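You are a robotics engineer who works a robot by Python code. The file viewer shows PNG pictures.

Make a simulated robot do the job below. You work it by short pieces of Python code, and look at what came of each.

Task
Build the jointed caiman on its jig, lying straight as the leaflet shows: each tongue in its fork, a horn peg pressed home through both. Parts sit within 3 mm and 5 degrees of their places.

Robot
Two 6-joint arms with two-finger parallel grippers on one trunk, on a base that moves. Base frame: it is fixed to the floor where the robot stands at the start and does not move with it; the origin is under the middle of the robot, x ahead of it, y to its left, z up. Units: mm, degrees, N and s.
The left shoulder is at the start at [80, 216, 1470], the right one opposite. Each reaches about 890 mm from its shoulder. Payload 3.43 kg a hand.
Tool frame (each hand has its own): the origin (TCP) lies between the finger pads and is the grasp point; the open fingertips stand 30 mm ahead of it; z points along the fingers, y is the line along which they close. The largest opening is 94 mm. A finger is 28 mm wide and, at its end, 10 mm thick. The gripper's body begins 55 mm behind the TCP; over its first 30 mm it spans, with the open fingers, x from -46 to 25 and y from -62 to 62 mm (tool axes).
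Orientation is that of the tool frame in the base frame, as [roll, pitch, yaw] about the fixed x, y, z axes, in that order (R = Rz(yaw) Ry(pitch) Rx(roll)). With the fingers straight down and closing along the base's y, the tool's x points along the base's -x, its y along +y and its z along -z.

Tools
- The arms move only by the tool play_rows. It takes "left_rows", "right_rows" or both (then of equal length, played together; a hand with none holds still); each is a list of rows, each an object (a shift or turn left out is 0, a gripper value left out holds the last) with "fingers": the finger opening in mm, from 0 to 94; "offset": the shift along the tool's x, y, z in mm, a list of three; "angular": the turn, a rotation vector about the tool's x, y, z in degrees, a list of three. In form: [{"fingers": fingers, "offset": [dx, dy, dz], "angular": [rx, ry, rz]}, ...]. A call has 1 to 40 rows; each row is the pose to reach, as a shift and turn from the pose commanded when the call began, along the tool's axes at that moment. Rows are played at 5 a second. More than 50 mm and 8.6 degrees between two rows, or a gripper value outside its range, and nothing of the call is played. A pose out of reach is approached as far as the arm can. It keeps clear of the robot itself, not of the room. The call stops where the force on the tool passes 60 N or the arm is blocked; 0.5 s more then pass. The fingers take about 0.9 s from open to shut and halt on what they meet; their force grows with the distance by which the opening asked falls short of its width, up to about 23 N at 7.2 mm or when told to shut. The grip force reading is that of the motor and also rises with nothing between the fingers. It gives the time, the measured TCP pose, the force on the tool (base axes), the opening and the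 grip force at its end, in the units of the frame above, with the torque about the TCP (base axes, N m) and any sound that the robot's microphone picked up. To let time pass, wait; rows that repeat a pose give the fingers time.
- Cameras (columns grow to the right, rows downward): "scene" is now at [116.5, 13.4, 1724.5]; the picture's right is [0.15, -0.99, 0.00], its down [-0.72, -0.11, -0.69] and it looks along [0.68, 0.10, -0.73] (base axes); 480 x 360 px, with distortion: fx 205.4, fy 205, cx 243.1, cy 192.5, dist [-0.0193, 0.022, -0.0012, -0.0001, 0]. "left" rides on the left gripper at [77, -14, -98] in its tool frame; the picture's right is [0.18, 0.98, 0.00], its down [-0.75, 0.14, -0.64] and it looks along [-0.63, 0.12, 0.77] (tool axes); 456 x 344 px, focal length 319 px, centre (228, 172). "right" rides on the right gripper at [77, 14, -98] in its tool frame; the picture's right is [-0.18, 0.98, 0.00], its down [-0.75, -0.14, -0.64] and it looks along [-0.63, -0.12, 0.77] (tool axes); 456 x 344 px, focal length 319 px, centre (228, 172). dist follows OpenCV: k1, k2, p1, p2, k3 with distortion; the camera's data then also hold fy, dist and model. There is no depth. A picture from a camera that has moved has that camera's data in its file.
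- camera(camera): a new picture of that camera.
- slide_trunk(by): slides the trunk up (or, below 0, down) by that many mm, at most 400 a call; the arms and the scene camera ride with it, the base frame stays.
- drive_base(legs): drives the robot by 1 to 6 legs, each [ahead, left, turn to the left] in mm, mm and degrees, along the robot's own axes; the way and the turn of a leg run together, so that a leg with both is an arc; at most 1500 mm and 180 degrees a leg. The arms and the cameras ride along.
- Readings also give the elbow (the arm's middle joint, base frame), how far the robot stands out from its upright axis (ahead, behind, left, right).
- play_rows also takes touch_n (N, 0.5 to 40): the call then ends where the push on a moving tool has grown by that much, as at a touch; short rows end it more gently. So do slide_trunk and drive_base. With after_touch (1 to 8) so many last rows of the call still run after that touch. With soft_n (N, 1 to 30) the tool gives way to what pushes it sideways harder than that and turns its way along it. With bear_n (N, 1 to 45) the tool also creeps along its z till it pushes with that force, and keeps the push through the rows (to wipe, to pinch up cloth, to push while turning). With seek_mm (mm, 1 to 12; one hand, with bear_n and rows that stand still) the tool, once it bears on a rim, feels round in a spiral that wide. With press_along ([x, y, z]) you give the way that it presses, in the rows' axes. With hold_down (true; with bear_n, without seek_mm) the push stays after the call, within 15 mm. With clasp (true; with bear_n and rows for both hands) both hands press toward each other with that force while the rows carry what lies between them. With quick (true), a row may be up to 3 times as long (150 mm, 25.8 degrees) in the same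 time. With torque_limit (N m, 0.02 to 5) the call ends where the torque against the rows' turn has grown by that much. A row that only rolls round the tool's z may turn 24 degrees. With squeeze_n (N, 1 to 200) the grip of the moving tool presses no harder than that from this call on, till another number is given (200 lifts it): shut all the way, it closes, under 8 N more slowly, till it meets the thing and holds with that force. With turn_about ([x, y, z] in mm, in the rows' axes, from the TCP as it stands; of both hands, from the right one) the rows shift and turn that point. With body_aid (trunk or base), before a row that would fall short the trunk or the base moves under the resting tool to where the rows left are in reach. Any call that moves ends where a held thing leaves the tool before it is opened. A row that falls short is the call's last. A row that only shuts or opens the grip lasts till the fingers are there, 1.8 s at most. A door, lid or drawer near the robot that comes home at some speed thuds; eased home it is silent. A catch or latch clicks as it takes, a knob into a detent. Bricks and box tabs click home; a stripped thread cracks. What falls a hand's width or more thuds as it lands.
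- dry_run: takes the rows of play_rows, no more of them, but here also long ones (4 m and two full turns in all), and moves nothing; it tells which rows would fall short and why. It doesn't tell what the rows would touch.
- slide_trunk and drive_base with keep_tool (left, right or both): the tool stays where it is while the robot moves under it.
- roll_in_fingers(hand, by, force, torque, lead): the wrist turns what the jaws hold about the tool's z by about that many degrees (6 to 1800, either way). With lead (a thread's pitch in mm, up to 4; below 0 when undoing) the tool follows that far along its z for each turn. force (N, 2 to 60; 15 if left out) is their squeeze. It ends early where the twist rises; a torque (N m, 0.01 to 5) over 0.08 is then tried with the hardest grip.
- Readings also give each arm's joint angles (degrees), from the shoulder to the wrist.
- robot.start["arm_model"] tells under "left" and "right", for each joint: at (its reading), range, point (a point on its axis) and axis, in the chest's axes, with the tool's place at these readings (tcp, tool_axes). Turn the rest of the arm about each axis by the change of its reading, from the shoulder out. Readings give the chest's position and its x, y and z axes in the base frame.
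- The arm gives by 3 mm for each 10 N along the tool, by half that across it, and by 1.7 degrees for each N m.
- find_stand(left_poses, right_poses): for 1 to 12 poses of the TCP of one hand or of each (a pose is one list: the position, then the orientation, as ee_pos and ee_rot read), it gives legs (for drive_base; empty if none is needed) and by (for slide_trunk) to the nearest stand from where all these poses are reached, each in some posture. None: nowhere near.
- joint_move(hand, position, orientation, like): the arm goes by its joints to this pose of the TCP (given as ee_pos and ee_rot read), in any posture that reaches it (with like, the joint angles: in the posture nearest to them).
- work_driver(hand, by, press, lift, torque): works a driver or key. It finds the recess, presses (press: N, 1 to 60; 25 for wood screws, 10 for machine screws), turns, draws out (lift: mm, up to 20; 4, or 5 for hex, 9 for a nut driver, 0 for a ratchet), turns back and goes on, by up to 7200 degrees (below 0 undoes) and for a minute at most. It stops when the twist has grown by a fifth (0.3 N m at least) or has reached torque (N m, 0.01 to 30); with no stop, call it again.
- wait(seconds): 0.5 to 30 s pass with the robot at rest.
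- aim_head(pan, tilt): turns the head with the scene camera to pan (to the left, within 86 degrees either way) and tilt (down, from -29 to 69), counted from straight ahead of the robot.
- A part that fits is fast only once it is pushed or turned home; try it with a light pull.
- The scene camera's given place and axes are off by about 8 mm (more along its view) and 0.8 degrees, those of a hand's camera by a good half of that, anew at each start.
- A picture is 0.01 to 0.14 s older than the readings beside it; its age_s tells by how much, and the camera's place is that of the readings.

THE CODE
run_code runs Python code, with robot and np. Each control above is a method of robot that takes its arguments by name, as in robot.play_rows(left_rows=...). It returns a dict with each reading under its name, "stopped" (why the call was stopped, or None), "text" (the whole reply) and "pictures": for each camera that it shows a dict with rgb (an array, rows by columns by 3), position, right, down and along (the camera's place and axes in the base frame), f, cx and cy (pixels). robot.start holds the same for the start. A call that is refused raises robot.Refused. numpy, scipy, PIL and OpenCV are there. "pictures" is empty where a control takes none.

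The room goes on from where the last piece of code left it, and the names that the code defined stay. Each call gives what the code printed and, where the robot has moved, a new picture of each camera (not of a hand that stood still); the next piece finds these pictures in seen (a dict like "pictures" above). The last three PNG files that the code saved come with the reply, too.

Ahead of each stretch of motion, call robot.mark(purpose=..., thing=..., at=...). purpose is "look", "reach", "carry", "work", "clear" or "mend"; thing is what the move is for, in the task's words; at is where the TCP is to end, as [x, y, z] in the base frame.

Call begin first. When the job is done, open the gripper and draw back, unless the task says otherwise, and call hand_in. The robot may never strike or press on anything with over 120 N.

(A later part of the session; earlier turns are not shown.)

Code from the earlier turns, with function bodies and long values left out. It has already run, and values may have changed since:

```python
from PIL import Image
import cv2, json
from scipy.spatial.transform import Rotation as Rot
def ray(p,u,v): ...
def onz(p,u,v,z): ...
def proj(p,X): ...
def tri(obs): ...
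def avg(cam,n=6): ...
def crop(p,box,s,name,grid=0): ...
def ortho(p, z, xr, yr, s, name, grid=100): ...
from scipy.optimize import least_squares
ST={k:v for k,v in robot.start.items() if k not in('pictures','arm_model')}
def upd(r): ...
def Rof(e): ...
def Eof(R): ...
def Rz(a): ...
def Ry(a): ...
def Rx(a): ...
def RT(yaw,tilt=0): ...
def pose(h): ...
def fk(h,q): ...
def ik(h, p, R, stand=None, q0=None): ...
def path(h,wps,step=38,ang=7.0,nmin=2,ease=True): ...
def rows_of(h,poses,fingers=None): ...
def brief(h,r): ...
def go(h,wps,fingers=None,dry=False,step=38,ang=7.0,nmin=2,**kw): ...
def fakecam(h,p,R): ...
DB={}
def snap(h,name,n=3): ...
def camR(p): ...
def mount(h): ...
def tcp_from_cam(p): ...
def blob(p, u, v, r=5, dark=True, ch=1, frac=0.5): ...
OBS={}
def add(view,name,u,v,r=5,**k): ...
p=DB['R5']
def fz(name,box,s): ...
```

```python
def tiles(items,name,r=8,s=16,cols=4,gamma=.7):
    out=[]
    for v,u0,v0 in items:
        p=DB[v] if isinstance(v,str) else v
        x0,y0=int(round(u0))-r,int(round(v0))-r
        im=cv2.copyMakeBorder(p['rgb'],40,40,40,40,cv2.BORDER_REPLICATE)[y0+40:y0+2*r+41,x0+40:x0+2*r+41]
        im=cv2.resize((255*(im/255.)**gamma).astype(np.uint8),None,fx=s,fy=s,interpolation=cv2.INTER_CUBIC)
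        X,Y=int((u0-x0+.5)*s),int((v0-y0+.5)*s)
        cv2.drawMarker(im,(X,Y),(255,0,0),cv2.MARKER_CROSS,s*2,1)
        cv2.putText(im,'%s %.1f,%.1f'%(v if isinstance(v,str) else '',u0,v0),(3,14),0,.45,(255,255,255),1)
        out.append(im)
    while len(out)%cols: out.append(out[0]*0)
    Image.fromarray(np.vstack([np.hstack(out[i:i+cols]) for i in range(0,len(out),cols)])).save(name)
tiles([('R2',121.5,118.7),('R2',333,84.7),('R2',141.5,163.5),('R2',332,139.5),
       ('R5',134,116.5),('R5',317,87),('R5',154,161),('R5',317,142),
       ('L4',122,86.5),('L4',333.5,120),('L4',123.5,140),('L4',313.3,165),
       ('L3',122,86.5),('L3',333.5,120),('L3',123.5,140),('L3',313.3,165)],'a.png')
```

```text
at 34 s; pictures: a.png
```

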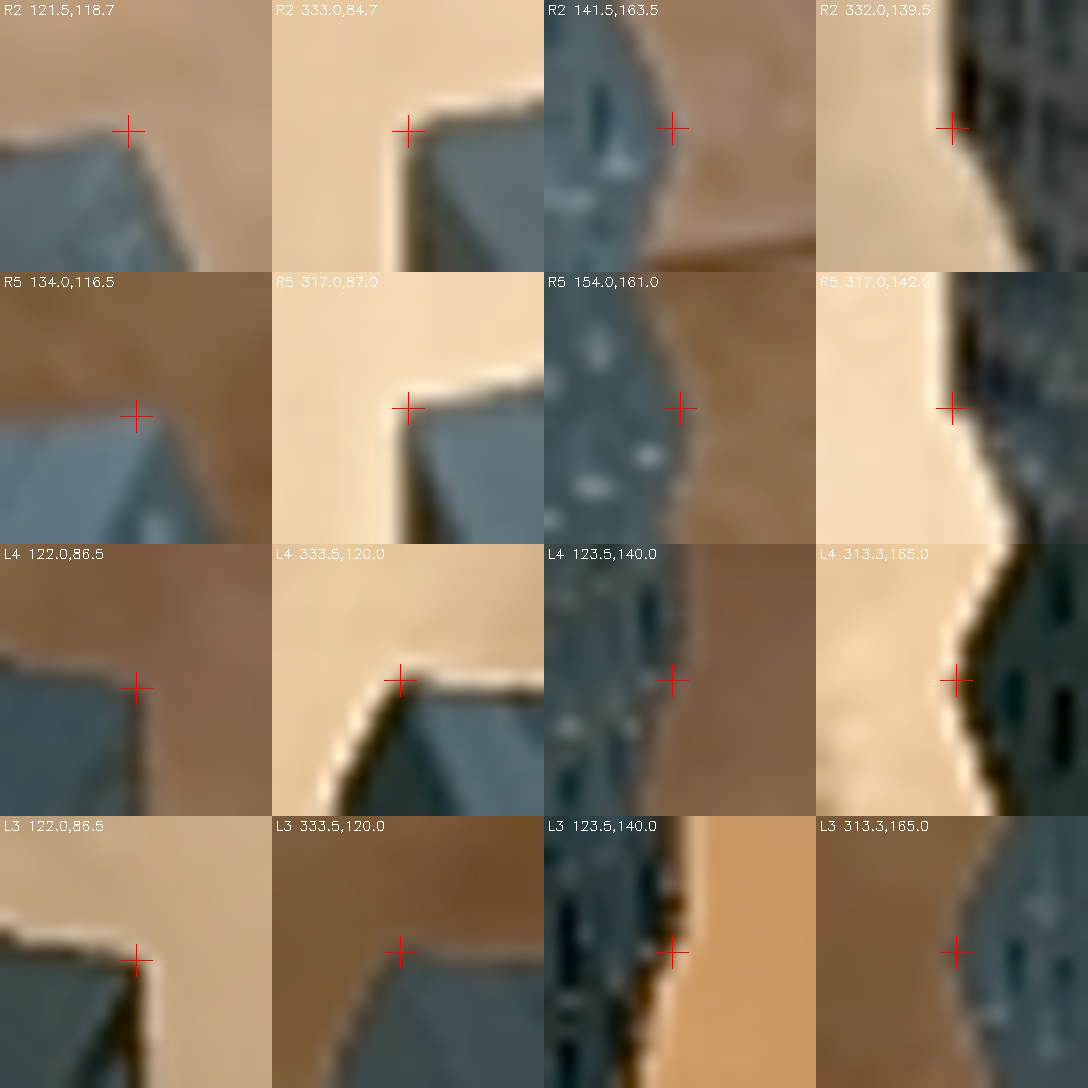

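```python
FING=[('right',94,1,-1,121.8,118.4),('right',94,1,1,332.8,84.6),('right',94,-1,-1,141.7,164),('right',94,-1,1,332,139.7),
('right',79.8,1,-1,135.5,116),('right',79.8,1,1,317,86.8),('right',79.8,-1,-1,154.4,161.8),('right',79.8,-1,1,317,142.2),
('left',94.1,1,-1,122.4,86.4),('left',94.1,1,1,333.2,119.8),('left',94.1,-1,-1,123.8,140.5),('left',94.1,-1,1,313,165.5)]
def pin(t,M,X):
    c=(np.atleast_2d(X)-t)@M; return 319.1*c[:,:2]/c[:,2:]+[228,172]
for h,o,sx,sy,u,v in FING: print(h,o,pin(*mount(h),[14*sx,sy*o/2,30])[0]-[u,v])
tiles([('L4',333.3,72.7),('L4',328.3,53.3),('L4',324,39),('L4',319.5,24),('L4',313,60.3),('L4',343.8,46.3),('L4',205.3,206),('L4',380.5,158),
       ('R4',80.3,112.7),('R4',76.7,128),('R4',74,137.5),('R4',71.7,147),('R4',62.7,122.3),('R4',90,133),('R4',308.5,99.5),('R2',290.5,118)],'a.png')
```

```text
right 94 [-0.74 -3.56]
right 94 [-0.6  -5.89]
right 94 [ 1.01 -1.56]
right 94 [-1.14 -5.73]
right 79.8 [ 0.38 -3.7 ]
right 79.8 [-1.95 -5.16]
right 79.8 [ 1.63 -1.38]
right 79.8 [-1.31 -5.93]
left 94.1 [ 1.28 -7.71]
left 94.1 [ 1.84 -4.94]
left 94.1 [ 1.24 -6.54]
left 94.1 [ 0.38 -3.05]
at 34 s; pictures: a.png
```

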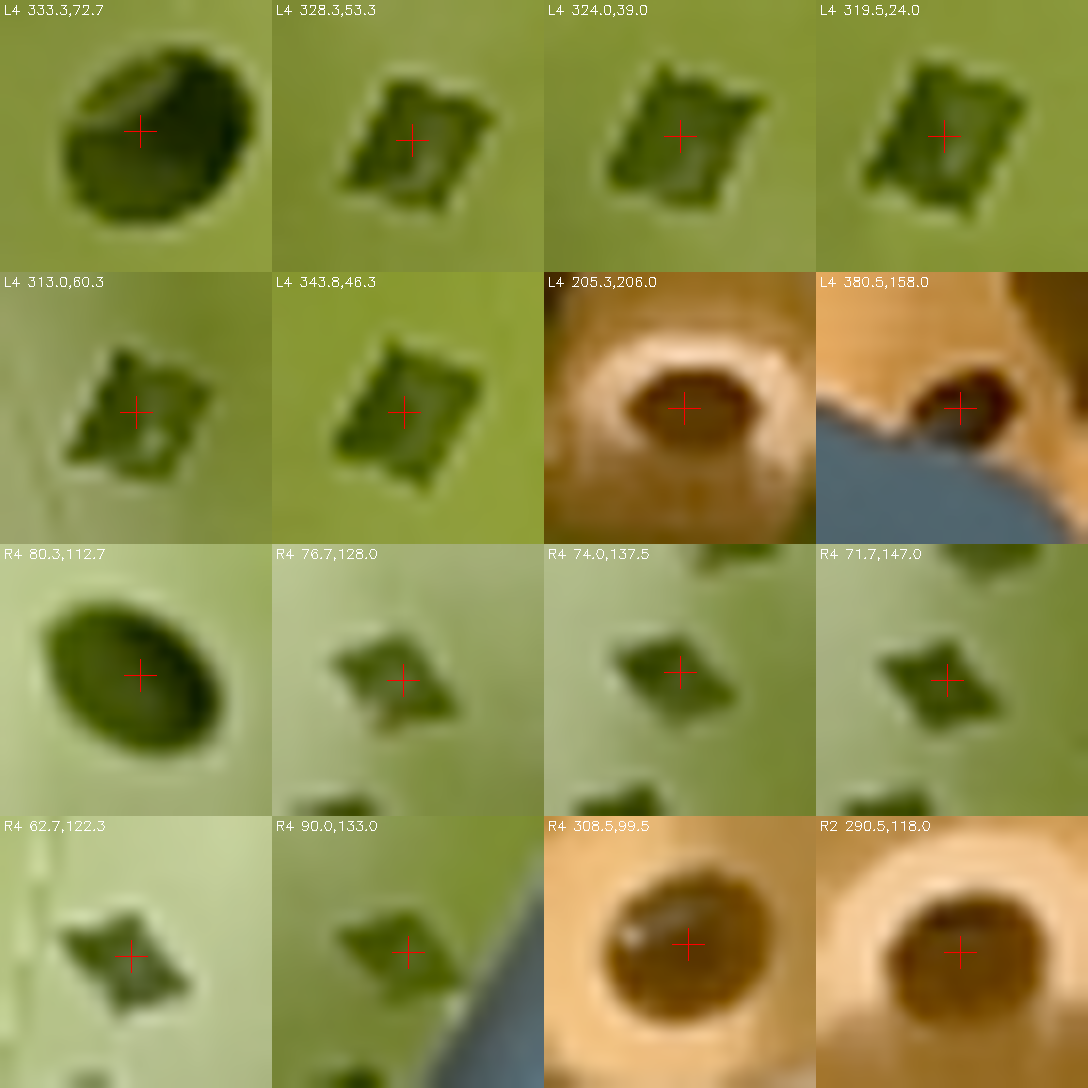

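```python
for n,a,b in [('b_hole',(334.4,72.9),(79.8,113.0)),('bd0',(328.6,53.6),(76.3,128.1)),('bd1',(324.3,39.2),(73.7,137.8)),('bd2',(319.6,24.1),(71.3,147.3)),('bd3',(313.2,60.4),(90,133.1)),('bd4',(344,46.4),(62.3,122.6))]:
    add('L4',n,*a,r=0);add('R4',n,*b,r=0)
add('L4','t_tongue',205.8,206.1,r=0);add('R4','t_tongue',308.4,99.8,r=0);add('R2','t_tongue',290.8,118.4,r=0);add('L1','t_tongue',56.8,79.3,r=0)
add('L3','c_tongue',201.4,116.7,r=0)
add('R2','td0',295,180,r=5);add('R4','td0',391,77,r=7);add('R2','td1',284,180.5,r=5);add('R4','td1',391.5,89,r=7)
add('R2','td2',295.8,171,r=5);add('R4','td2',375.5,81.8,r=7);add('R2','td3',284.5,171.3,r=5);add('R4','td3',376,93.5,r=7)
add('R5','h_hole',252.5,139.8,r=6)
MNT={h:mount(h) for h in('left','right')}
def tcp_obs(p):
    t,R=tcp_from_cam(p); return (t+p['tcp'])/2, R@Rot.from_rotvec(0.35*Rot.from_matrix(R.T@p['R']).as_rotvec()).as_matrix()
EXTRA=[]   # extra residual functions
def cal(v):
    # calibrated camera of a view
    p=DB[v];t,M=MNT[p['hand']]
    T,R=POSE[v] if v in POSE else tcp_obs(p)
    C=R@M
    return dict(rgb=p['rgb'],position=T+R@t,right=C[:,0],down=C[:,1],along=C[:,2],f=319.1,cx=228,cy=172,tcp=T,R=R)
POSE={};PTS={}
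def ba(verbose=True,sig=.35):
    global FP
    names=[n for n,o in OBS.items() if len(o)>1]
    views=sorted({v for n in names for v in OBS[n]})
    base={v:tcp_obs(DB[v]) for v in views}
    X0=np.array([PTS[n] if n in PTS else tri([(cal(v),*uv) for v,uv in OBS[n].items()])[0] for n in names])
    nv=len(views)
    def unpack(x):
        m={}
        for i,h in enumerate(('left','right')):
            t,M=mount(h); m[h]=(t+x[6*i:6*i+3],M@Rot.from_rotvec(x[6*i+3:6*i+6],degrees=True).as_matrix())
        d=x[15:15+6*nv].reshape(-1,6); dR=Rot.from_rotvec(d[:,3:],degrees=True).as_matrix()
        ps={v:(base[v][0]+d[i,:3],base[v][1]@dR[i]) for i,v in enumerate(views)}
        return m,x[12:15],ps,dict(zip(names,x[15+6*nv:].reshape(-1,3))),d
    def f(x,det=False):
        m,fp,ps,X,d=unpack(x); r=[];lab=[]
        for n in names:
            for v,uv in OBS[n].items():
                T,R=ps[v];t,M=m[DB[v]['hand']]
                r.append((pin(T+R@t,R@M,X[n])[0]-uv)/sig);lab.append((n,v))
        for h,o,sx,sy,u,v in FING:
            r.append((pin(*m[h],[(14+fp[0])*sx,sy*(o/2+fp[1]),30+fp[2]])[0]-[u,v])/.4);lab.append((h,o))
        if det: return r,lab
        r+= [x[0:3]/2.7,x[3:6]/.3,x[6:9]/2.7,x[9:12]/.3,fp/[1.,1,2],(d/[.55,.55,.55,.05,.05,.05]).ravel()]
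        r+= [np.atleast_1d(e(X,ps,m)) for e in EXTRA]
        return np.concatenate(r)
    s=least_squares(f,np.r_[np.zeros(15+6*nv),X0.ravel()],loss='soft_l1',f_scale=2.5)
    m,FP,ps,X,d=unpack(s.x); MNT.update(m);POSE.update(ps);PTS.update(X)
    if verbose:
        sd=np.sqrt(np.diag(np.linalg.inv(s.jac.T@s.jac)))
        print('left',s.x[:6],'sd',sd[:6]);print('right',s.x[6:12],'sd',sd[6:12]);print('finger',FP,sd[12:15],'cost',round(s.cost,1))
        print({v:np.round(d[i,:3],1).tolist() for i,v in enumerate(views)})
        r,lab=f(s.x,True);print('big',[(l,np.round(a*sig,1).tolist()) for a,l in zip(r,lab) if np.abs(a).max()>2.5])
ba()
for n in ('c_hole','jA','jC','b_hole','t_hole','t_tongue'): print(n,PTS[n])
```

```text
left [ 4.3  -0.53  0.46 -0.29  0.02  0.58] sd [0.78 0.42 1.37 0.16 0.12 0.1 ]
right [ 1.74  1.11  0.09  0.32 -0.21 -0.87] sd [0.95 0.55 1.44 0.23 0.17 0.11]
finger [-0.    0.99  1.2 ] [0.15 0.41 1.53] cost 32.4
{'L0': [-0.1, -0.0, -0.1], 'L1': [0.1, -0.1, 0.2], 'L2': [-0.1, -0.1, 0.1], 'L3': [0.1, 0.1, -0.1], 'L4': [-0.0, -0.4, -0.2], 'R2': [-0.1, 0.2, -0.1], 'R4': [-0.0, 0.3, 0.0]}
big [(('right', 79.8), [0.5, 1.0]), (('right', 79.8), [-0.3, -1.0])]
c_hole [743.06 430.75 852.23]
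jA [681.19 369.36 828.25]
jC [687.72 498.5  830.61]
b_hole [547.33  92.82 853.34]
t_hole [785.19  -3.5  852.09]
t_tongue [710.65   8.82 840.08]
at 34 s; pictures: none, as the robot has not moved
```

```python
c=cal('R5')
a=onz(c,252.5,139.8,852);b=onz(c,238.3,36,838);print(a,b,np.degrees(np.arctan2(*(a-b)[1::-1])),onz(c,249.5,120.8,856))
RH=RT(-3.6,25)
go('right',[((945,0,1035),RH)],dry=True)
robot.mark(purpose="reach",thing="caiman head",at=[945,0,885])
go('right',[((945,0,1035),RH)])
snap('right','R6')
r=upd(robot.slide_trunk(by=-150));brief('right',r);brief('left',r)
p=snap('right','R7')
crop(p,(120,0,350,230),5,'a.png',10)
crop(DB['R6'],(120,0,350,150),5,'b.png',10)
```

```text
[993.57  -3.16 852.  ] [880.36   3.06 838.  ] -3.1460513757959685 [960.35  -1.51 856.  ]
5 every row is in reach
right t 35.4 pos [945.5, 1.4, 1036.9] rot [179.7, 24.9, 176.1] F [-0.5, 0.5, 0.4] T [0.01, -0.01, 0.05] open 79.8 grip 0.1 stopped: None
   | right joints allow a turn about the tool's z of: [140.0, -200.0]
right t 37.8 pos [943.9, 1.1, 888.0] rot [179.7, 24.9, 176.1] F [-0.6, -0.8, 0.0] T [0.04, -0.03, 0.0] open 79.8 grip 0.0 stopped: None
left t 37.8 pos [281.9, 353.2, 831.1] rot [-180.0, 0.2, -134.8] F [-0.5, -0.3, -0.3] T [-0.02, -0.04, 0.0] open 94.1 grip 0.0 stopped: None
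at 38 s; pictures: scene, right, left, a.png, b.png
```

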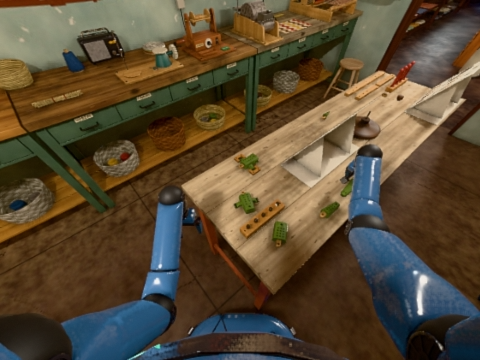

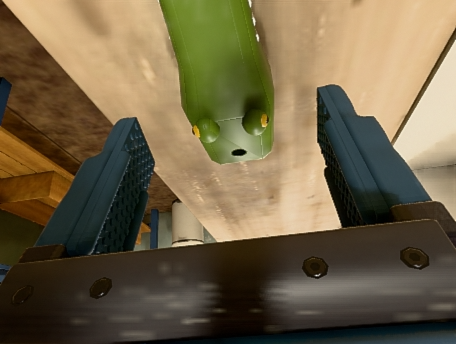

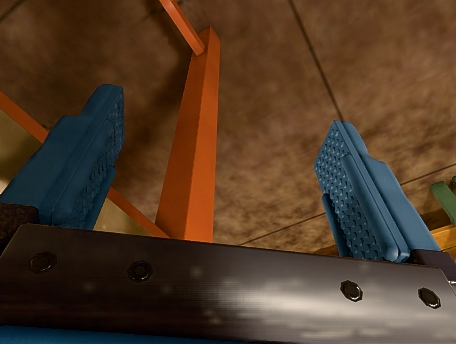

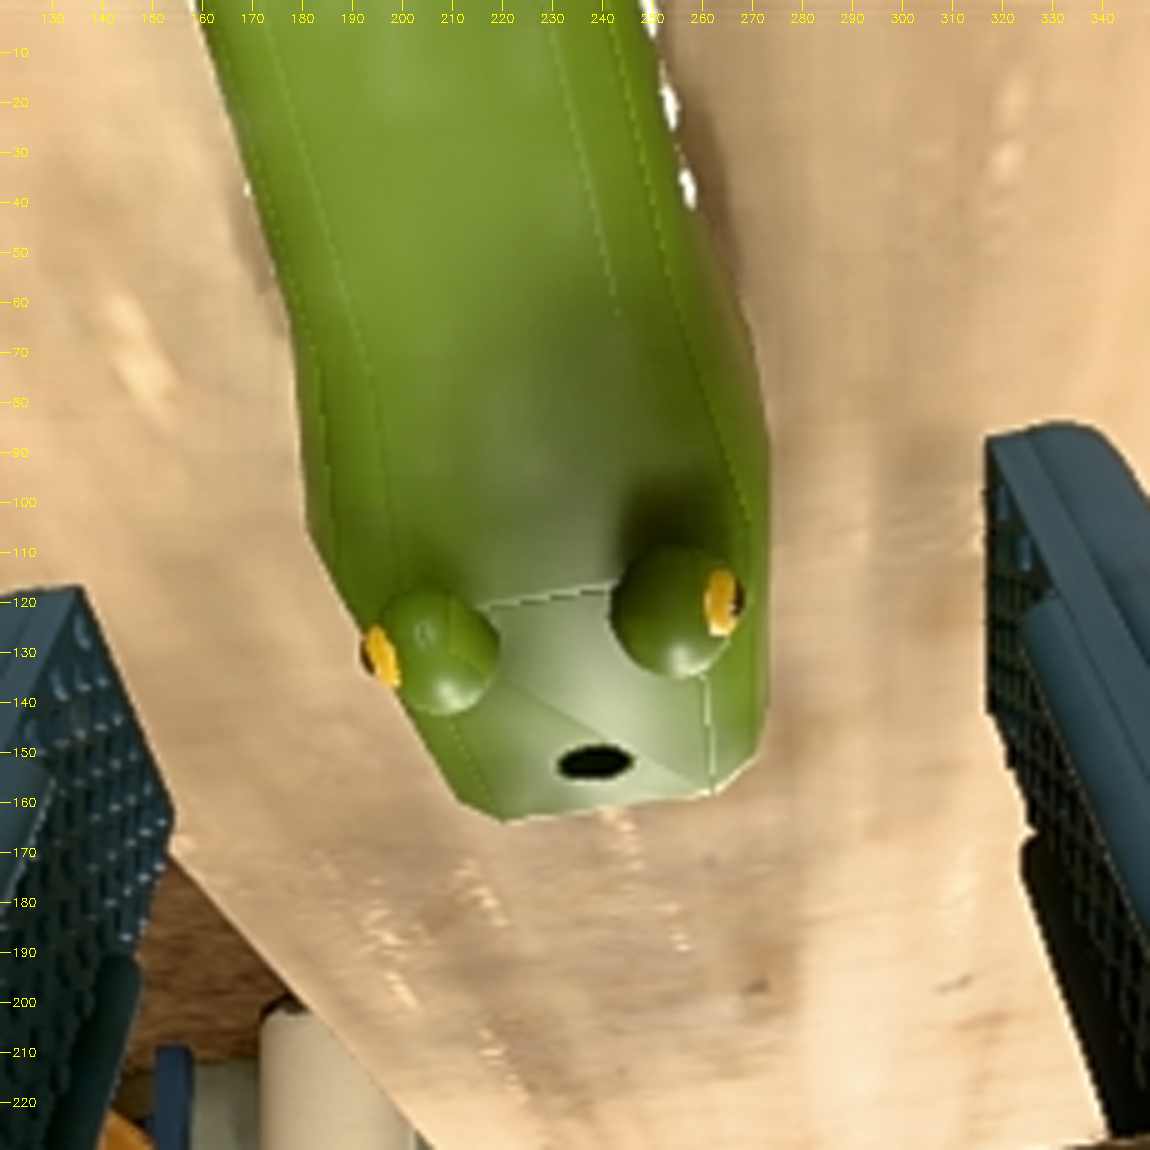

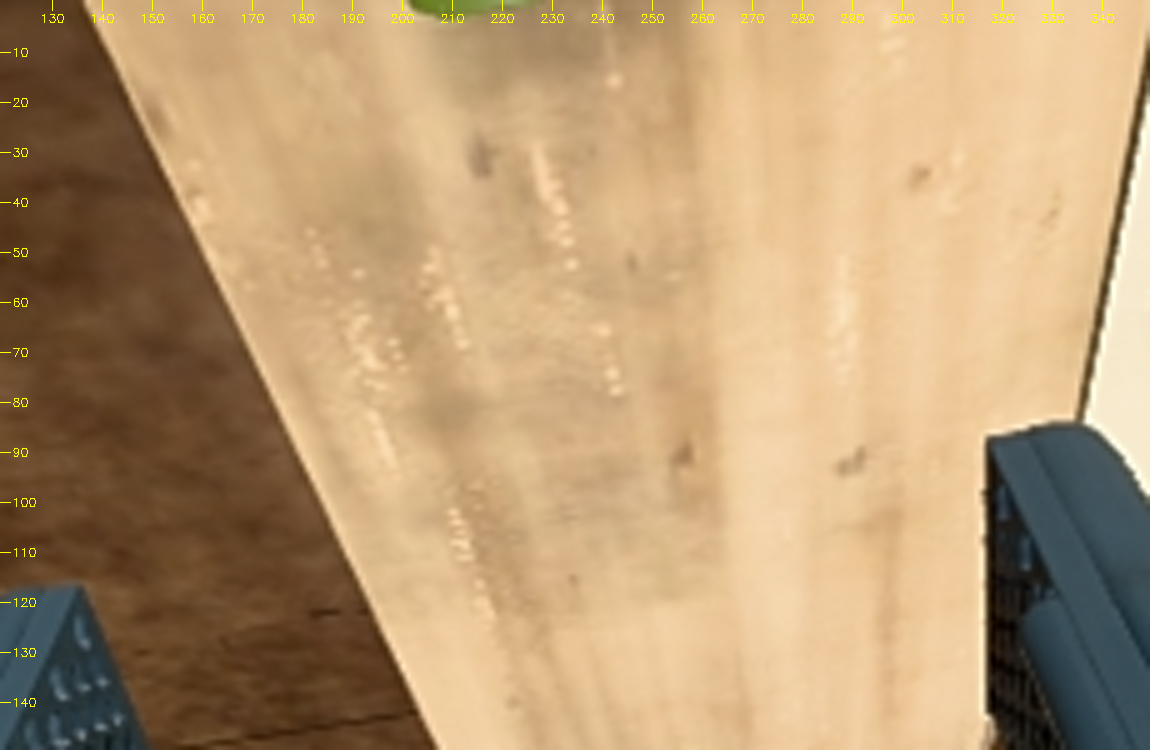

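```python
add('R7','h_hole',238.5,152,r=10)
add('R7','h_eyeA',195.7,131,r=0);add('R7','h_eyeB',263.8,119.7,r=0);add('R5','h_eyeA',232.7,123.3,r=0);add('R5','h_eyeB',266.8,118.7,r=0)
for n,o in {'T1':{'R6':(256.2,90.3),'R7':(271,196.7),'R5':(270,194)},'T2':{'R6':(289.7,91.7),'R7':(311,196.3),'R5':(298,196)},'T3':{'R6':(242.8,77.8),'R7':(256,188.8),'R5':(260,185.2)},'T4':{'R6':(303.5,34.5),'R5':(310.5,160)},'T5':{'R6':(216,31.5),'R5':(242,156)}}.items():
    for v,uv in o.items(): add(v,n,*uv,r=0)
def e_table(X,ps,m):
    z=np.array([X[n][2] for n in X if n[0]=='T']); return (z-z.mean())/.3
EXTRA[:]=[e_table]
ba()
for n in ('T1','T4','h_hole','h_eyeA','h_eyeB','c_hole','b_hole','t_hole','t_tongue'): print(n,PTS[n])
print(POSE['R7'][0],Eof(POSE['R7'][1]))
c=cal('R5');ortho(c,PTS['T1'][2]+16,(850,1040),(-50,50),6,'a.png',10);
```

```text
left [ 4.35 -0.58  0.13 -0.3   0.04  0.58] sd [0.74 0.42 1.31 0.15 0.12 0.1 ]
right [ 1.75  0.97 -0.33  0.35 -0.17 -0.84] sd [0.85 0.48 1.4  0.19 0.15 0.1 ]
finger [0.01 1.02 0.93] [0.14 0.4  1.49] cost 37.3
{'L0': [-0.1, -0.0, -0.1], 'L1': [0.1, -0.1, 0.2], 'L2': [-0.1, -0.1, 0.1], 'L3': [0.1, 0.1, -0.1], 'L4': [-0.0, -0.4, -0.2], 'R2': [-0.0, 0.2, -0.0], 'R4': [-0.1, 0.3, -0.0], 'R5': [0.2, 0.1, 0.3], 'R6': [-0.3, 0.5, -0.1], 'R7': [0.1, -0.6, -0.2]}
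big [(('right', 79.8), [0.5, 1.1]), (('right', 79.8), [-0.3, -1.0])]
T1 [1164.48    2.09  819.44]
T4 [1091.13   64.25  819.43]
h_hole [992.5   -2.8  854.07]
h_eyeA [959.91 -18.08 856.53]
h_eyeB [962.91  15.7  855.37]
c_hole [743.02 430.8  852.58]
b_hole [547.36  92.92 853.5 ]
t_hole [785.3   -3.46 852.35]
t_tongue [710.72   8.88 840.32]
[943.91  -0.26 888.72] [179.69  25.04 176.14]
at 38 s; pictures: a.png
```

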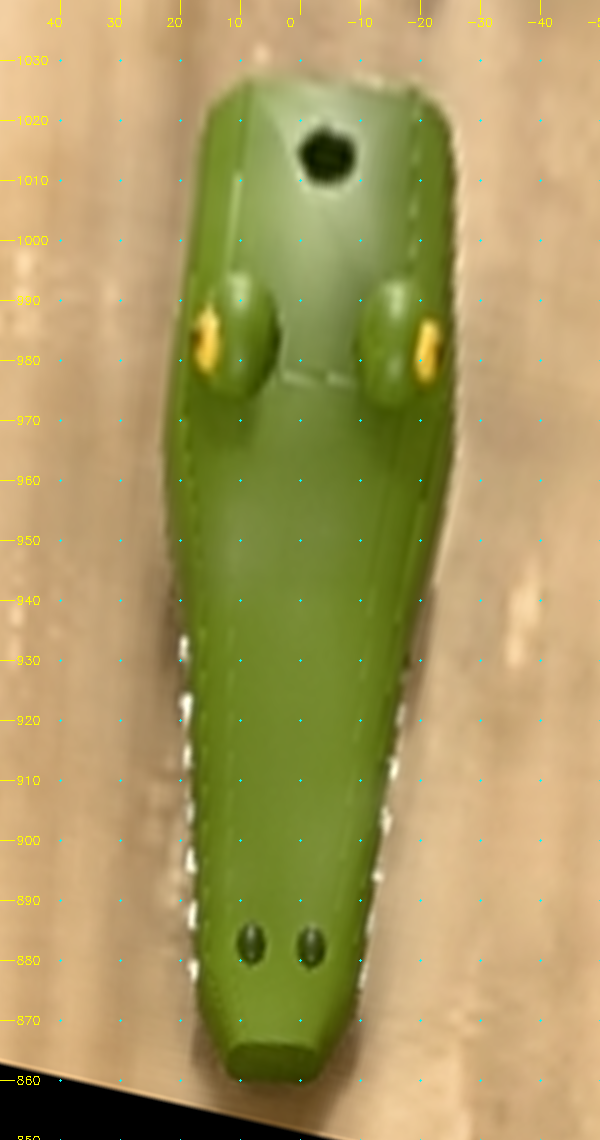

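```python
def setpose(h,v):
    c=cal(v); ST[h+'_ee_pos']=c['tcp'].tolist(); ST[h+'_ee_rot']=Eof(c['R']).tolist()
def grip(h,f,n=1,**kw):
    r=upd(robot.play_rows(**{h+'_rows':[{'fingers':float(f)}]*n},**kw));brief(h,r);return r
setpose('right','R7')
RH=RT(-3.2,25)
robot.mark(purpose="reach",thing="caiman head",at=[958,-1,856.5])
go('right',[((958,-0.9,856.5),RH)],fingers=66,step=14)
snap('right','R8')
grip('right',0)
p=snap('right','R9')
crop(p,(100,0,380,245),4,'a.png',20)
crop(DB['R8'],(100,0,380,245),4,'b.png',20)
```

```text
right t 39.0 pos [957.8, -1.9, 854.6] rot [-179.8, 25.2, 176.9] F [-0.7, 0.4, 0.7] T [0.01, -0.01, -0.01] open 66.1 grip 0.0 stopped: None
   | right joints allow a turn about the tool's z of: [140.0, -200.0]
right t 40.3 pos [959.0, -1.0, 855.5] rot [-179.6, 25.3, 177.0] F [-1.1, -0.3, 0.8] T [0.0, -0.05, -0.01] open 47.2 grip 23.0 stopped: None
   | left_mean force: [-0.08, 0.03, 0.13]
   | right_mean force: [-0.15, -0.13, 0.5]
   | right joints allow a turn about the tool's z of: [140.0, -200.0]
at 40 s; pictures: scene, right, a.png, b.png
```

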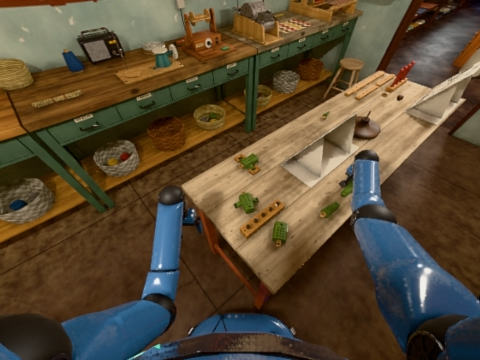

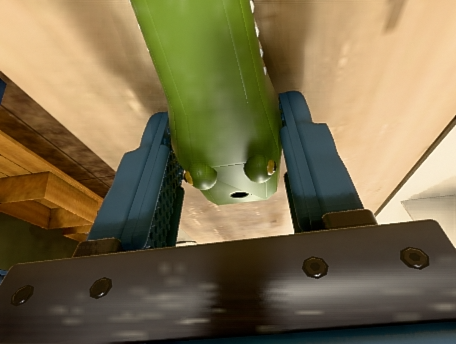

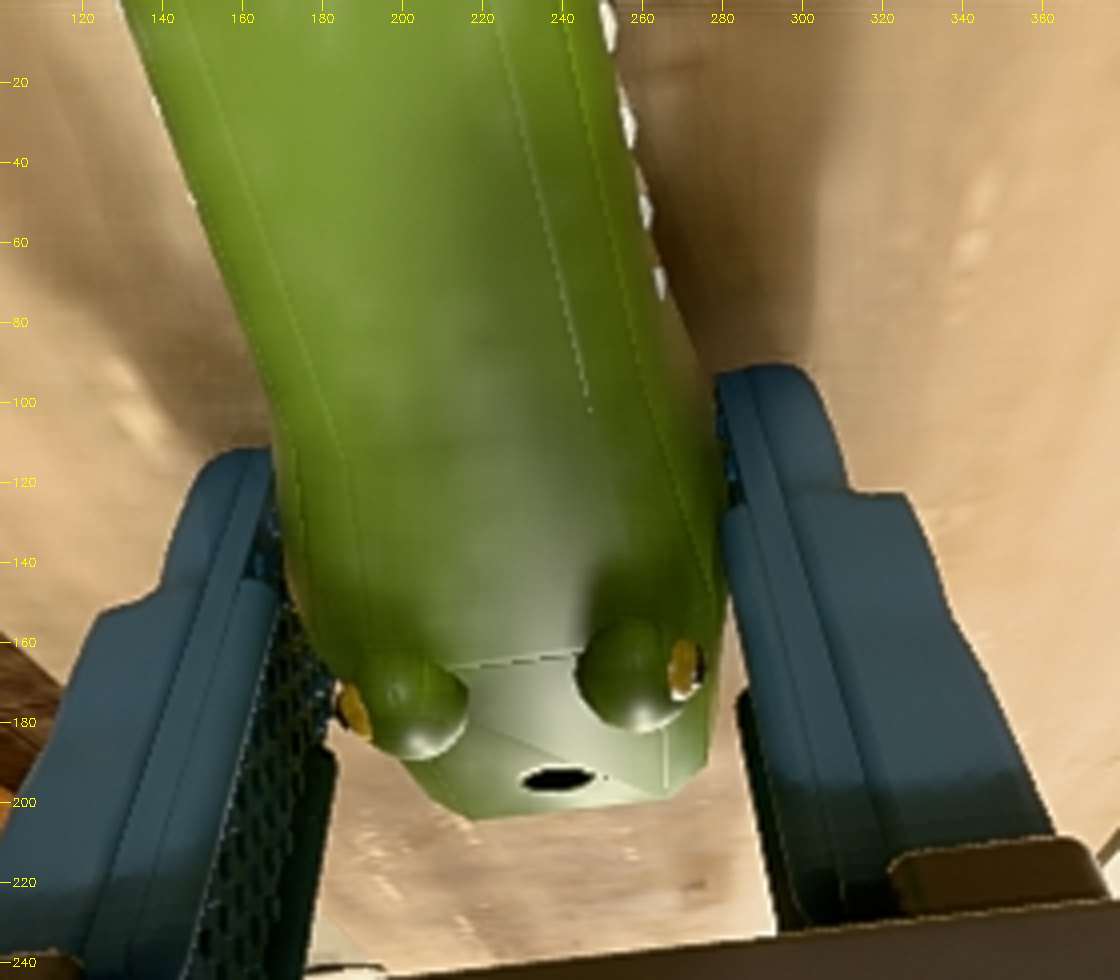

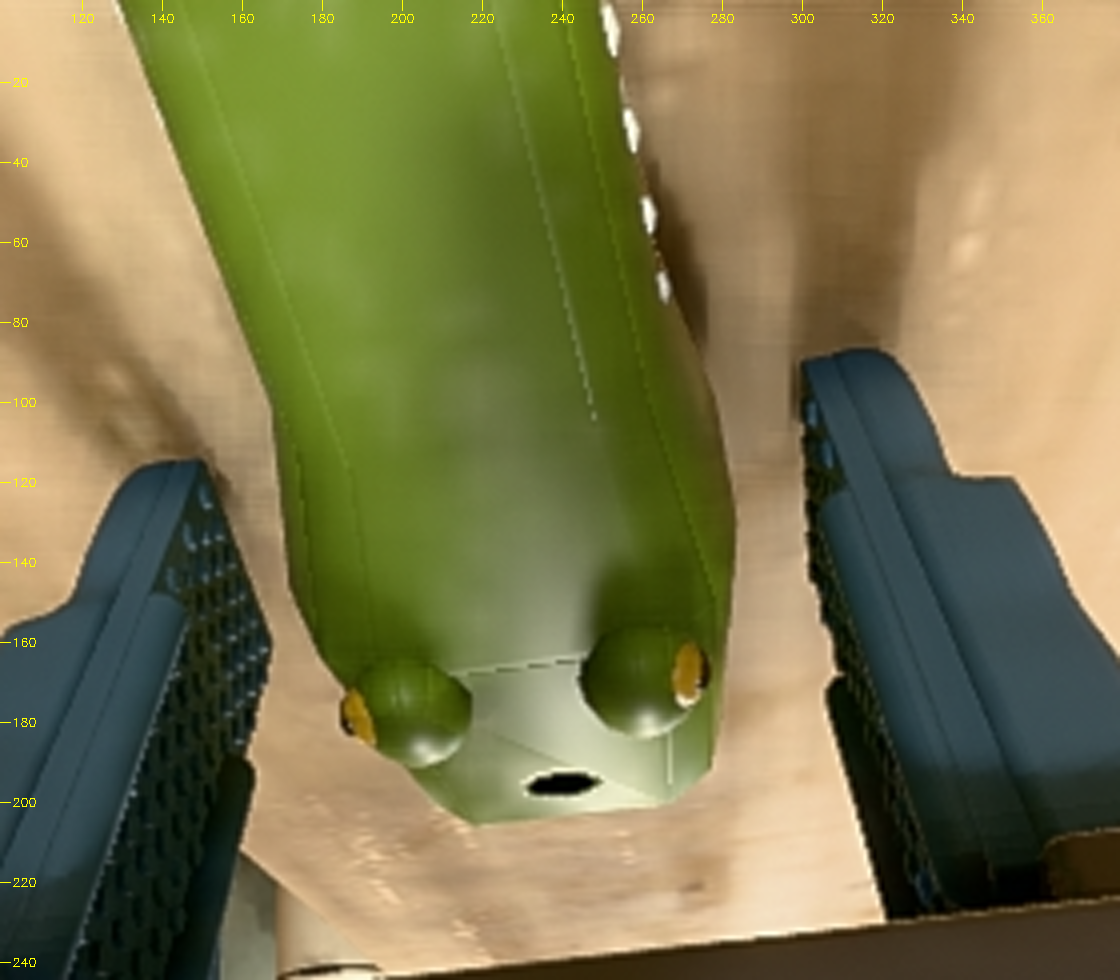

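```python
add('R8','h_hole',240,195.2,r=0);add('R8','h_eyeA',189.3,178.8,r=0);add('R8','h_eyeB',271.5,167.7,r=0);add('R8','T1',273,221,r=0)
ba(False)
c=cal('R8');print('R8',c['tcp'],Eof(c['R']));print('R9',cal('R9')['tcp'],Eof(cal('R9')['R']))
for n in ('h_hole','h_eyeA','h_eyeB','T1'): print(n,PTS[n],c['R'].T@(PTS[n]-c['tcp']))
robot.mark(purpose="carry",thing="caiman head",at=[766,-110,1006])
r=upd(robot.slide_trunk(by=150));brief('right',r)
p=snap('right','R10')
print(blob(DB['R8'],240,195.2,11),blob(DB['R9'],239,194.2,11),blob(p,239,194.2,11))
```

```text
R8 [958.16  -1.58 855.8 ] [-179.94   25.32  176.83]
R9 [958.85  -1.56 855.73] [-179.62   25.35  176.97]
h_hole [993.32  -3.   853.38] [-30.77   0.55  17.24]
h_eyeA [960.46 -18.36 855.95] [ -2.99 -16.62   1.26]
h_eyeB [962.5   15.55 855.55] [-2.96 17.35  1.65]
T1 [1164.78    1.9   819.17] [-170.64   15.04  121.26]
right t 42.7 pos [958.2, -1.4, 1004.0] rot [-179.6, 25.2, 177.1] F [-0.6, 0.1, -1.4] T [0.02, 0.0, 0.01] open 47.2 grip 23.6 stopped: None
(array([240.08, 195.66]), np.float64(17.25), np.float64(5.125)) (array([238.88, 194.54]), np.float64(17.25), np.float64(5.125)) (array([238.82, 194.5 ]), np.float64(17.375), np.float64(5.375))
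at 43 s; pictures: scene, right, left
```

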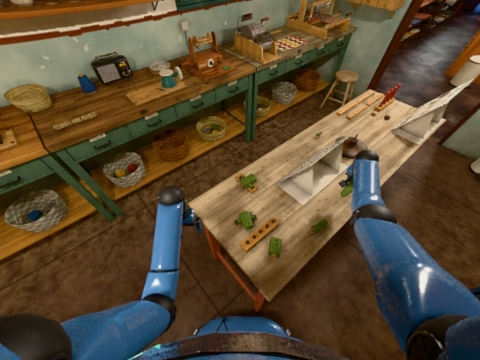

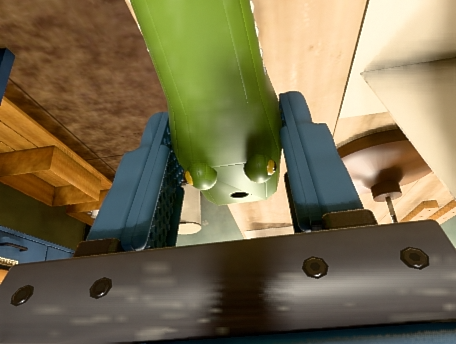

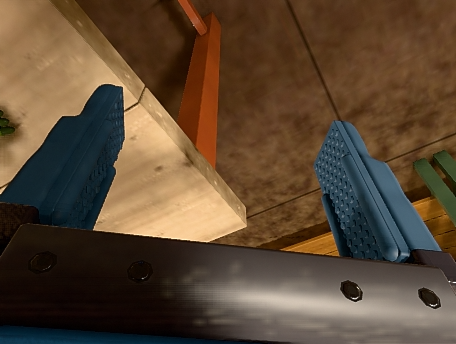

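```python
robot.mark(purpose="carry",thing="caiman head",at=[766,-110,1006])
r=upd(robot.drive_base(legs=[[-30,84,-50],[18,530,0]])); print(r['text'])
snap('left','L7');snap('right','R11')
S5=robot.camera(camera='scene')['pictures']['scene']
crop(S5,(160,110,400,330),5,'a.png',20)
```

```text
time_s: 48.3
left_ee_pos: [593.8, 628.0, 980.9]
left_ee_rot: [-180.0, 0.4, 175.9]
left_force: [0.2, 0.3, 0.3]
left_ft_torque: [0.01, 0.01, 0.0]
left_opening: 94.1
left_grip_force: 0.0
left_joint angles: [0.8, 8.1, 0.0, 101.0, 0.0, -108.9, -1.3]
left_elbow: [279.9, 646.5, 1114.2]
right_ee_pos: [766.8, -115.5, 1005.0]
right_ee_rot: [-179.7, 25.0, 127.7]
right_force: [0.4, 0.1, 0.4]
right_ft_torque: [-0.01, 0.01, 0.04]
right_opening: 47.2
right_grip_force: 22.5
right_joint angles: [22.0, 48.2, 0.0, 36.7, -12.8, -62.9, 30.3]
right_elbow: [432.6, 88.7, 1255.5]
trunk travel left (down, up): [-801.0, 39.0]
robot x, y, heading: [98.6, 437.9, -3.4]
stands out: [742.0, 397.0, 375.0, 553.0]
chest position: [100.1, 435.6, 1469.6]
chest axes: [[0.998, -0.0625, -0.0002], [0.0625, 0.998, 0.0016], [0.0001, -0.0016, 1.0]]
head pan, tilt: [-0.1, 54.1]
stops so far: 3
at 48 s; pictures: scene, right, left, a.png
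```

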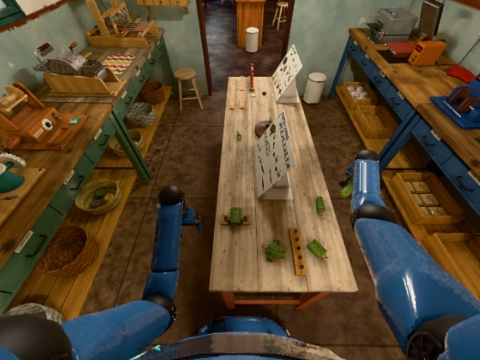

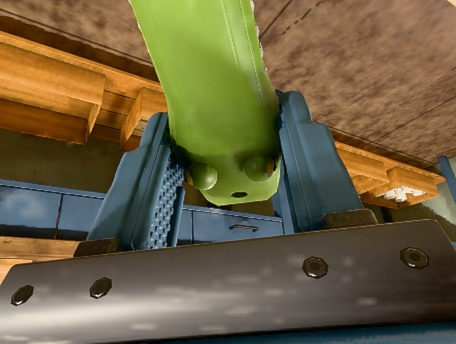

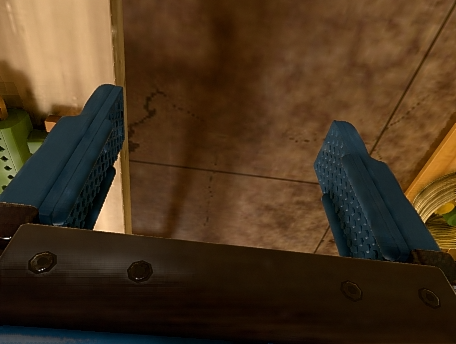

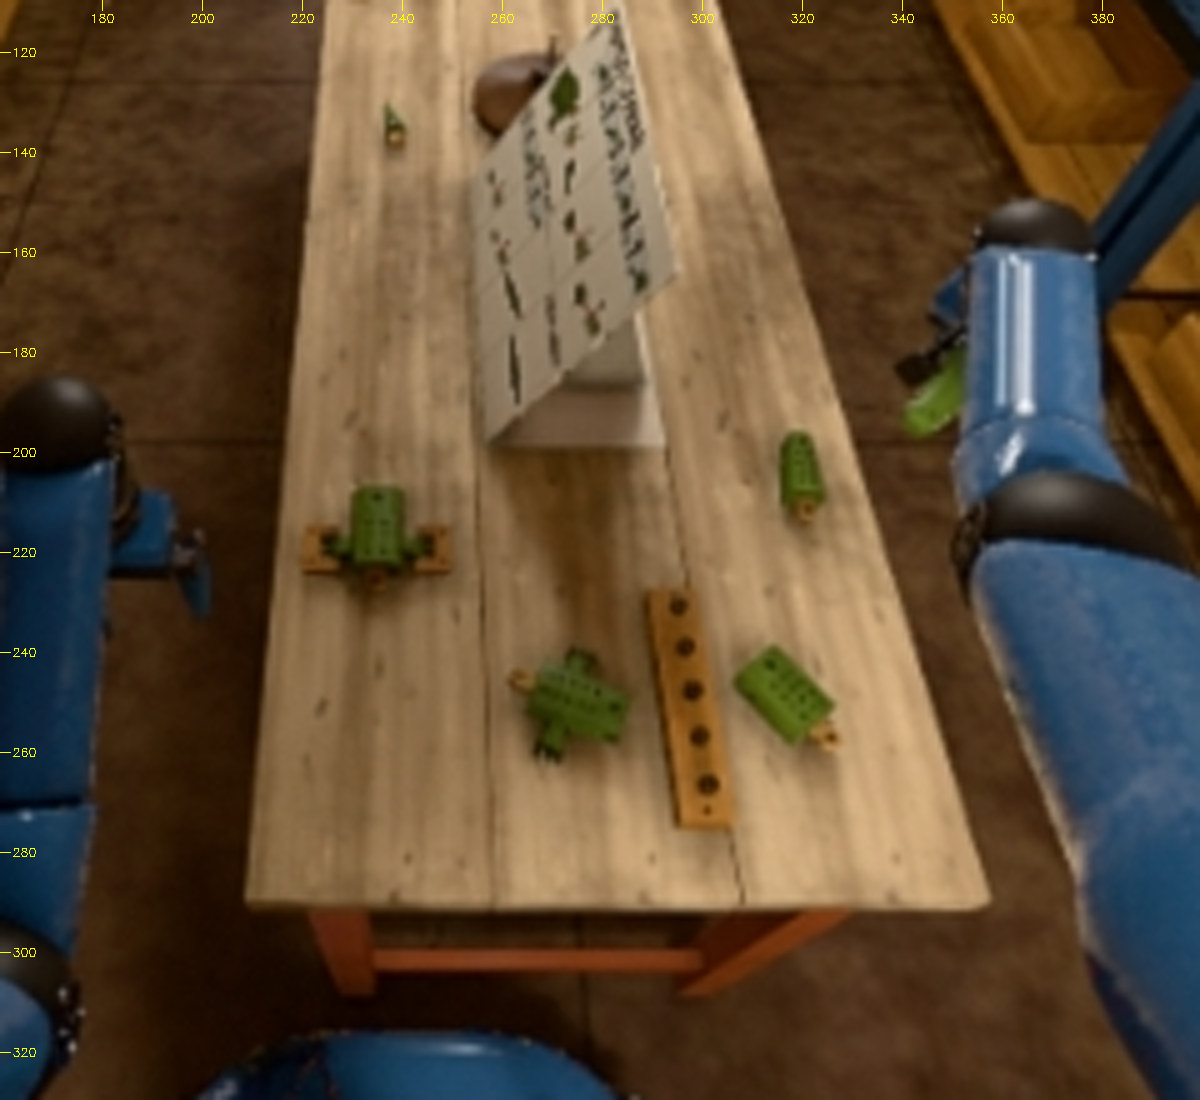

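```python
ZT=819.5
c2,c4=cal('R2'),cal('R4')
pts={'topFL':((277.6,142.3),(326,78.5+12)),}
a=PTS['t_tongue'];b=PTS['t_hole'];ax=(b-a)*[1,1,0];Lt=np.linalg.norm(ax);ax/=Lt;lat=np.array([-ax[1],ax[0],0])
print('tail pitch',Lt,np.degrees(np.arctan2(ax[1],ax[0])))
def loc(X): return np.array([(X-a)@ax,(X-a)@lat,X[2]-ZT])
def onplane(p,u,v,P0,n):
    o,d=ray(p,u,v);return o+d*((P0-o)@n)/(d@n)
print('top front corners',loc(onz(c2,277.6,142.3,853.5)),loc(onz(c2,305.5,140.5,853.5)),'rear',loc(onz(c2,280.3,201.3,852.3)),loc(onz(c2,296,200.6,852.3)),loc(onz(c4,432,60.5,852.3)),loc(onz(c4,431.3,80,852.3)))
print('tongue tip R4',loc(onz(c4,295.3,101,840.3)),'sides',loc(onz(c4,317,105.8,840.3)),loc(onz(c2,281,120,840.3)),loc(onz(c2,300,119,840.3)),'tip R2',loc(onz(c2,290.7,109.8,840.3)))
for w in (11,12,13):
    print(w,[loc(onplane(c4,u,v,a+lat*w,lat)).round(1).tolist() for u,v in [(384.7,50.8),(391,56.5),(418,43.3),(425,49.3),(415,40.5)]])
c3=cal('L3');ct=onz(c3,201.4,116.7,840.3);ch=PTS['c_hole'];print('chest tongue',ct,'hole',ch,np.linalg.norm((ch-ct)[:2]),np.degrees(np.arctan2(ch[1]-ct[1],ch[0]-ct[0])))
D=np.array([PTS['cd%d'%i] for i in range(10)]);M=(D[:5]+D[5:])/2;print(M,np.degrees(np.arctan(np.polyfit(M[:,0],M[:,1],1)[0])))
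print('jig',[PTS[k] for k in('jA','jB','jC','jD')])
print('chest front top edge',onz(c3,182,138.5,852.5),onz(c3,214,141.7,852.5),'rear',onz(c3,175,204,852.5),onz(c3,206,207,852.5))
print('head rear',onz(cal('R7'),220,164.3,853),onz(cal('R7'),262,158.3,853),PTS['h_hole'])
print('hole dia',blob(DB['R4'],414.5,76,9),np.linalg.norm(onz(c4,408.3,77.5,852.3)-onz(c4,420.7,74.3,852.3)),np.linalg.norm(onz(c4,303.3,100.8,840.3)-onz(c4,313.5,98.8,840.3)))
```

```text
tail pitch 75.6003635289554 -9.401609107728179
top front corners [ 14.53 -12.27  34.  ] [14.33 11.12 34.  ] rear [86.44 -8.   32.8 ] [86.49  7.46 32.8 ] [87.06  8.14 32.8 ] [87.23 -7.27 32.8 ]
tongue tip R4 [-10.2    2.39  20.8 ] sides [ 5.71 -7.8  20.8 ] [ 0.87 -8.26 20.8 ] [ 1.03  7.78 20.8 ] tip R2 [-8.32 -0.49 20.8 ]
11 [[66.4, 11.0, 0.9], [66.6, 11.0, 13.6], [88.8, 11.0, 6.1], [88.3, 11.0, 19.0], [89.2, 11.0, -0.1]]
12 [[65.7, 12.0, 3.0], [65.9, 12.0, 15.6], [87.9, 12.0, 8.2], [87.4, 12.0, 20.9], [88.3, 12.0, 2.0]]
13 [[65.0, 13.0, 5.1], [65.2, 13.0, 17.5], [87.1, 13.0, 10.2], [86.6, 13.0, 22.8], [87.5, 13.0, 4.1]]
chest tongue [657.68 435.87 840.3 ] hole [743.   430.79 852.54] 85.47178864010385 -3.4032567212683515
[[682.95 434.49 852.01]
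 [693.57 433.88 852.42]
 [704.58 433.24 852.54]
 [715.51 432.52 852.61]
 [726.45 431.95 852.74]] -3.380608791989597
jig [array([681.14, 369.4 , 828.54]), array([712.66, 367.96, 829.76]), array([687.65, 498.54, 830.94]), array([719.48, 496.6 , 830.97])]
chest front top edge [673.26 420.89 852.5 ] [673.81 448.19 852.5 ] rear [754.23 414.82 852.5 ] [755.53 446.28 852.5 ]
head rear [1005.42  -17.25  853.  ] [1006.78    9.1   853.  ] [993.32  -3.   853.38]
hole dia (array([414.55,  76.14]), np.float64(11.75), np.float64(10.5)) 8.458206387640098 8.19066444709404
at 48 s; pictures: none, as the robot has not moved
```

```python
AX=-3.45; U=np.array([np.cos(np.radians(AX)),np.sin(np.radians(AX)),0]); V=np.array([-U[1],U[0],0]); Z=np.array([0,0,1.])
c9=cal('R9'); R9=c9['R']
# head hole in the tool frame
t,M=MNT['right']; c8=cal('R8'); h8=c8['R'].T@(PTS['h_hole']-c8['tcp']); dep=((h8-t)@M)[2]
def toolpt(h,u,v,dep): 
    t,M=MNT[h]; return t+M@np.array([(u-228)/319.1,(v-172)/319.1,1])*dep
b8=blob(DB['R8'],240,195.2,11)[0];b11=blob(DB['R11'],239,194.2,11)[0]
HH=h8+toolpt('right',*b11,dep)-toolpt('right',*b8,dep);print(h8,HH,b11,R9@HH)
RP=Rz(AX+3.1)@R9
J1=np.array([657.7,435.9,853.4])
Pm=J1-RP@HH;print('mated TCP',Pm,Eof(RP))
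robot.mark(purpose="carry",thing="caiman head",at=(Pm-38*U).tolist())
go('right',[((680,60,1000),Rz(-26)@RP),((585,345,935),Rz(-3)@RP)])
p=snap('right','R12')
crop(p,(250,60,456,240),5,'a.png',10)
```

```text
[-30.77   0.55  17.24] [-30.17   0.08  17.66] [238.95 194.31] [34.77 -1.88 -3.04]
mated TCP [622.94 437.99 856.44] [-179.62   25.35  176.62]
right t 51.8 pos [585.9, 345.8, 932.5] rot [-179.2, 25.4, 173.5] F [1.0, 1.2, -1.6] T [-0.02, 0.01, 0.05] open 47.2 grip 22.9 stopped: None
   | right joints allow a turn about the tool's z of: [140.0, -200.0]
at 52 s; pictures: scene, right, a.png
```

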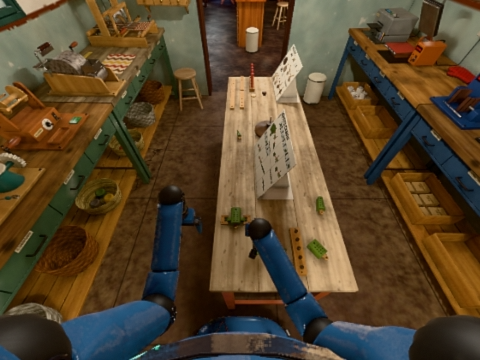

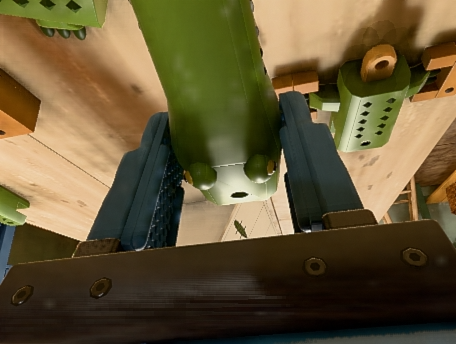

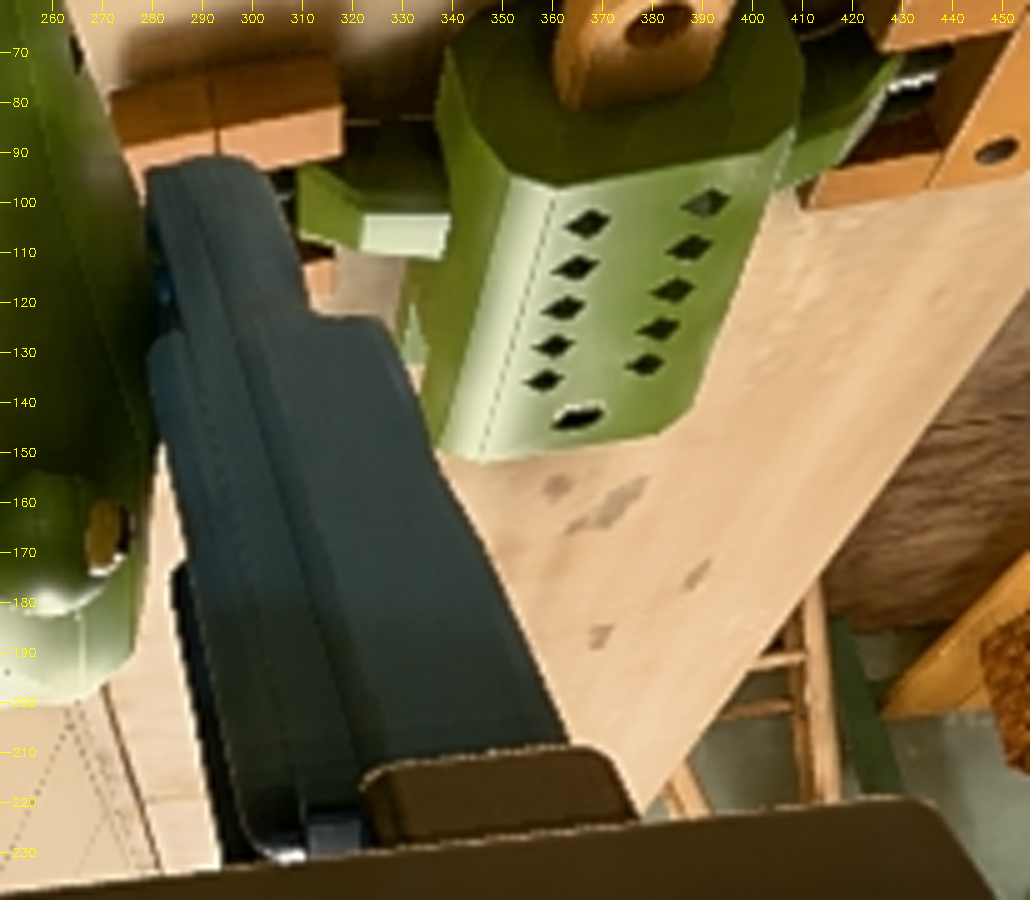

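```python
def auto(v,names,r=5,maxd=3.0,**k):
    c=cal(v);out=[]
    for n in names:
        u0,v0=proj(c,PTS[n])[0]
        if not(r<u0<455-r and r<v0<343-r): continue
        b=blob(DB[v],u0,v0,r,**k)
        if b is None or np.hypot(b[0][0]-u0,b[0][1]-v0)>maxd: out.append((n,None));continue
        OBS[n][v]=tuple(b[0]);out.append((n,np.round(b[0]-[u0,v0],1).tolist()))
    print(v,out)
CD=['cd%d'%i for i in range(10)]
auto('R12',CD+['c_hole','jD'],r=6)
add('R12','c_tongue',380.6,64.2,r=0)
tiles([('R12',380.6,64.2),('R12',*OBS['c_hole']['R12'])],'a.png',r=16,s=14,cols=2)
ba()
for n in ('c_tongue','c_hole','t_tongue','T1'): print(n,PTS[n])
```

```text
R12 [('cd0', [-1.1, 0.6]), ('cd1', [-1.1, 0.5]), ('cd2', [-1.4, 0.1]), ('cd3', [-1.0, 0.1]), ('cd4', [-1.2, 0.0]), ('cd5', [-1.3, 0.5]), ('cd6', [-1.6, -0.1]), ('cd7', [-1.4, 0.2]), ('cd8', [-1.3, -0.1]), ('cd9', [-1.4, -0.2]), ('c_hole', [-1.2, -0.3])]
left [ 4.47 -0.66 -0.32 -0.29  0.05  0.56] sd [0.7  0.42 1.15 0.14 0.12 0.09]
right [ 1.99  1.04 -0.84  0.33 -0.17 -0.84] sd [0.81 0.43 1.19 0.17 0.13 0.1 ]
finger [0.04 1.12 0.7 ] [0.14 0.39 1.37] cost 39.4
{'L0': [-0.1, -0.1, -0.1], 'L1': [0.1, -0.1, 0.2], 'L2': [0.1, -0.1, 0.2], 'L3': [0.2, -0.1, -0.1], 'L4': [-0.1, -0.4, -0.1], 'R12': [-0.2, 0.3, 0.0], 'R2': [0.0, 0.2, -0.0], 'R4': [-0.1, 0.3, -0.1], 'R5': [0.1, -0.0, 0.2], 'R6': [-0.3, 0.5, -0.1], 'R7': [0.1, -0.7, -0.3], 'R8': [0.0, 0.2, 0.1]}
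big [(('right', 79.8), [0.5, 1.0]), (('right', 79.8), [-0.3, -1.0])]
c_tongue [658.87 435.42 838.93]
c_hole [743.65 430.59 852.12]
t_tongue [710.77   8.92 840.61]
T1 [1164.52    2.04  819.68]
at 52 s; pictures: a.png
```

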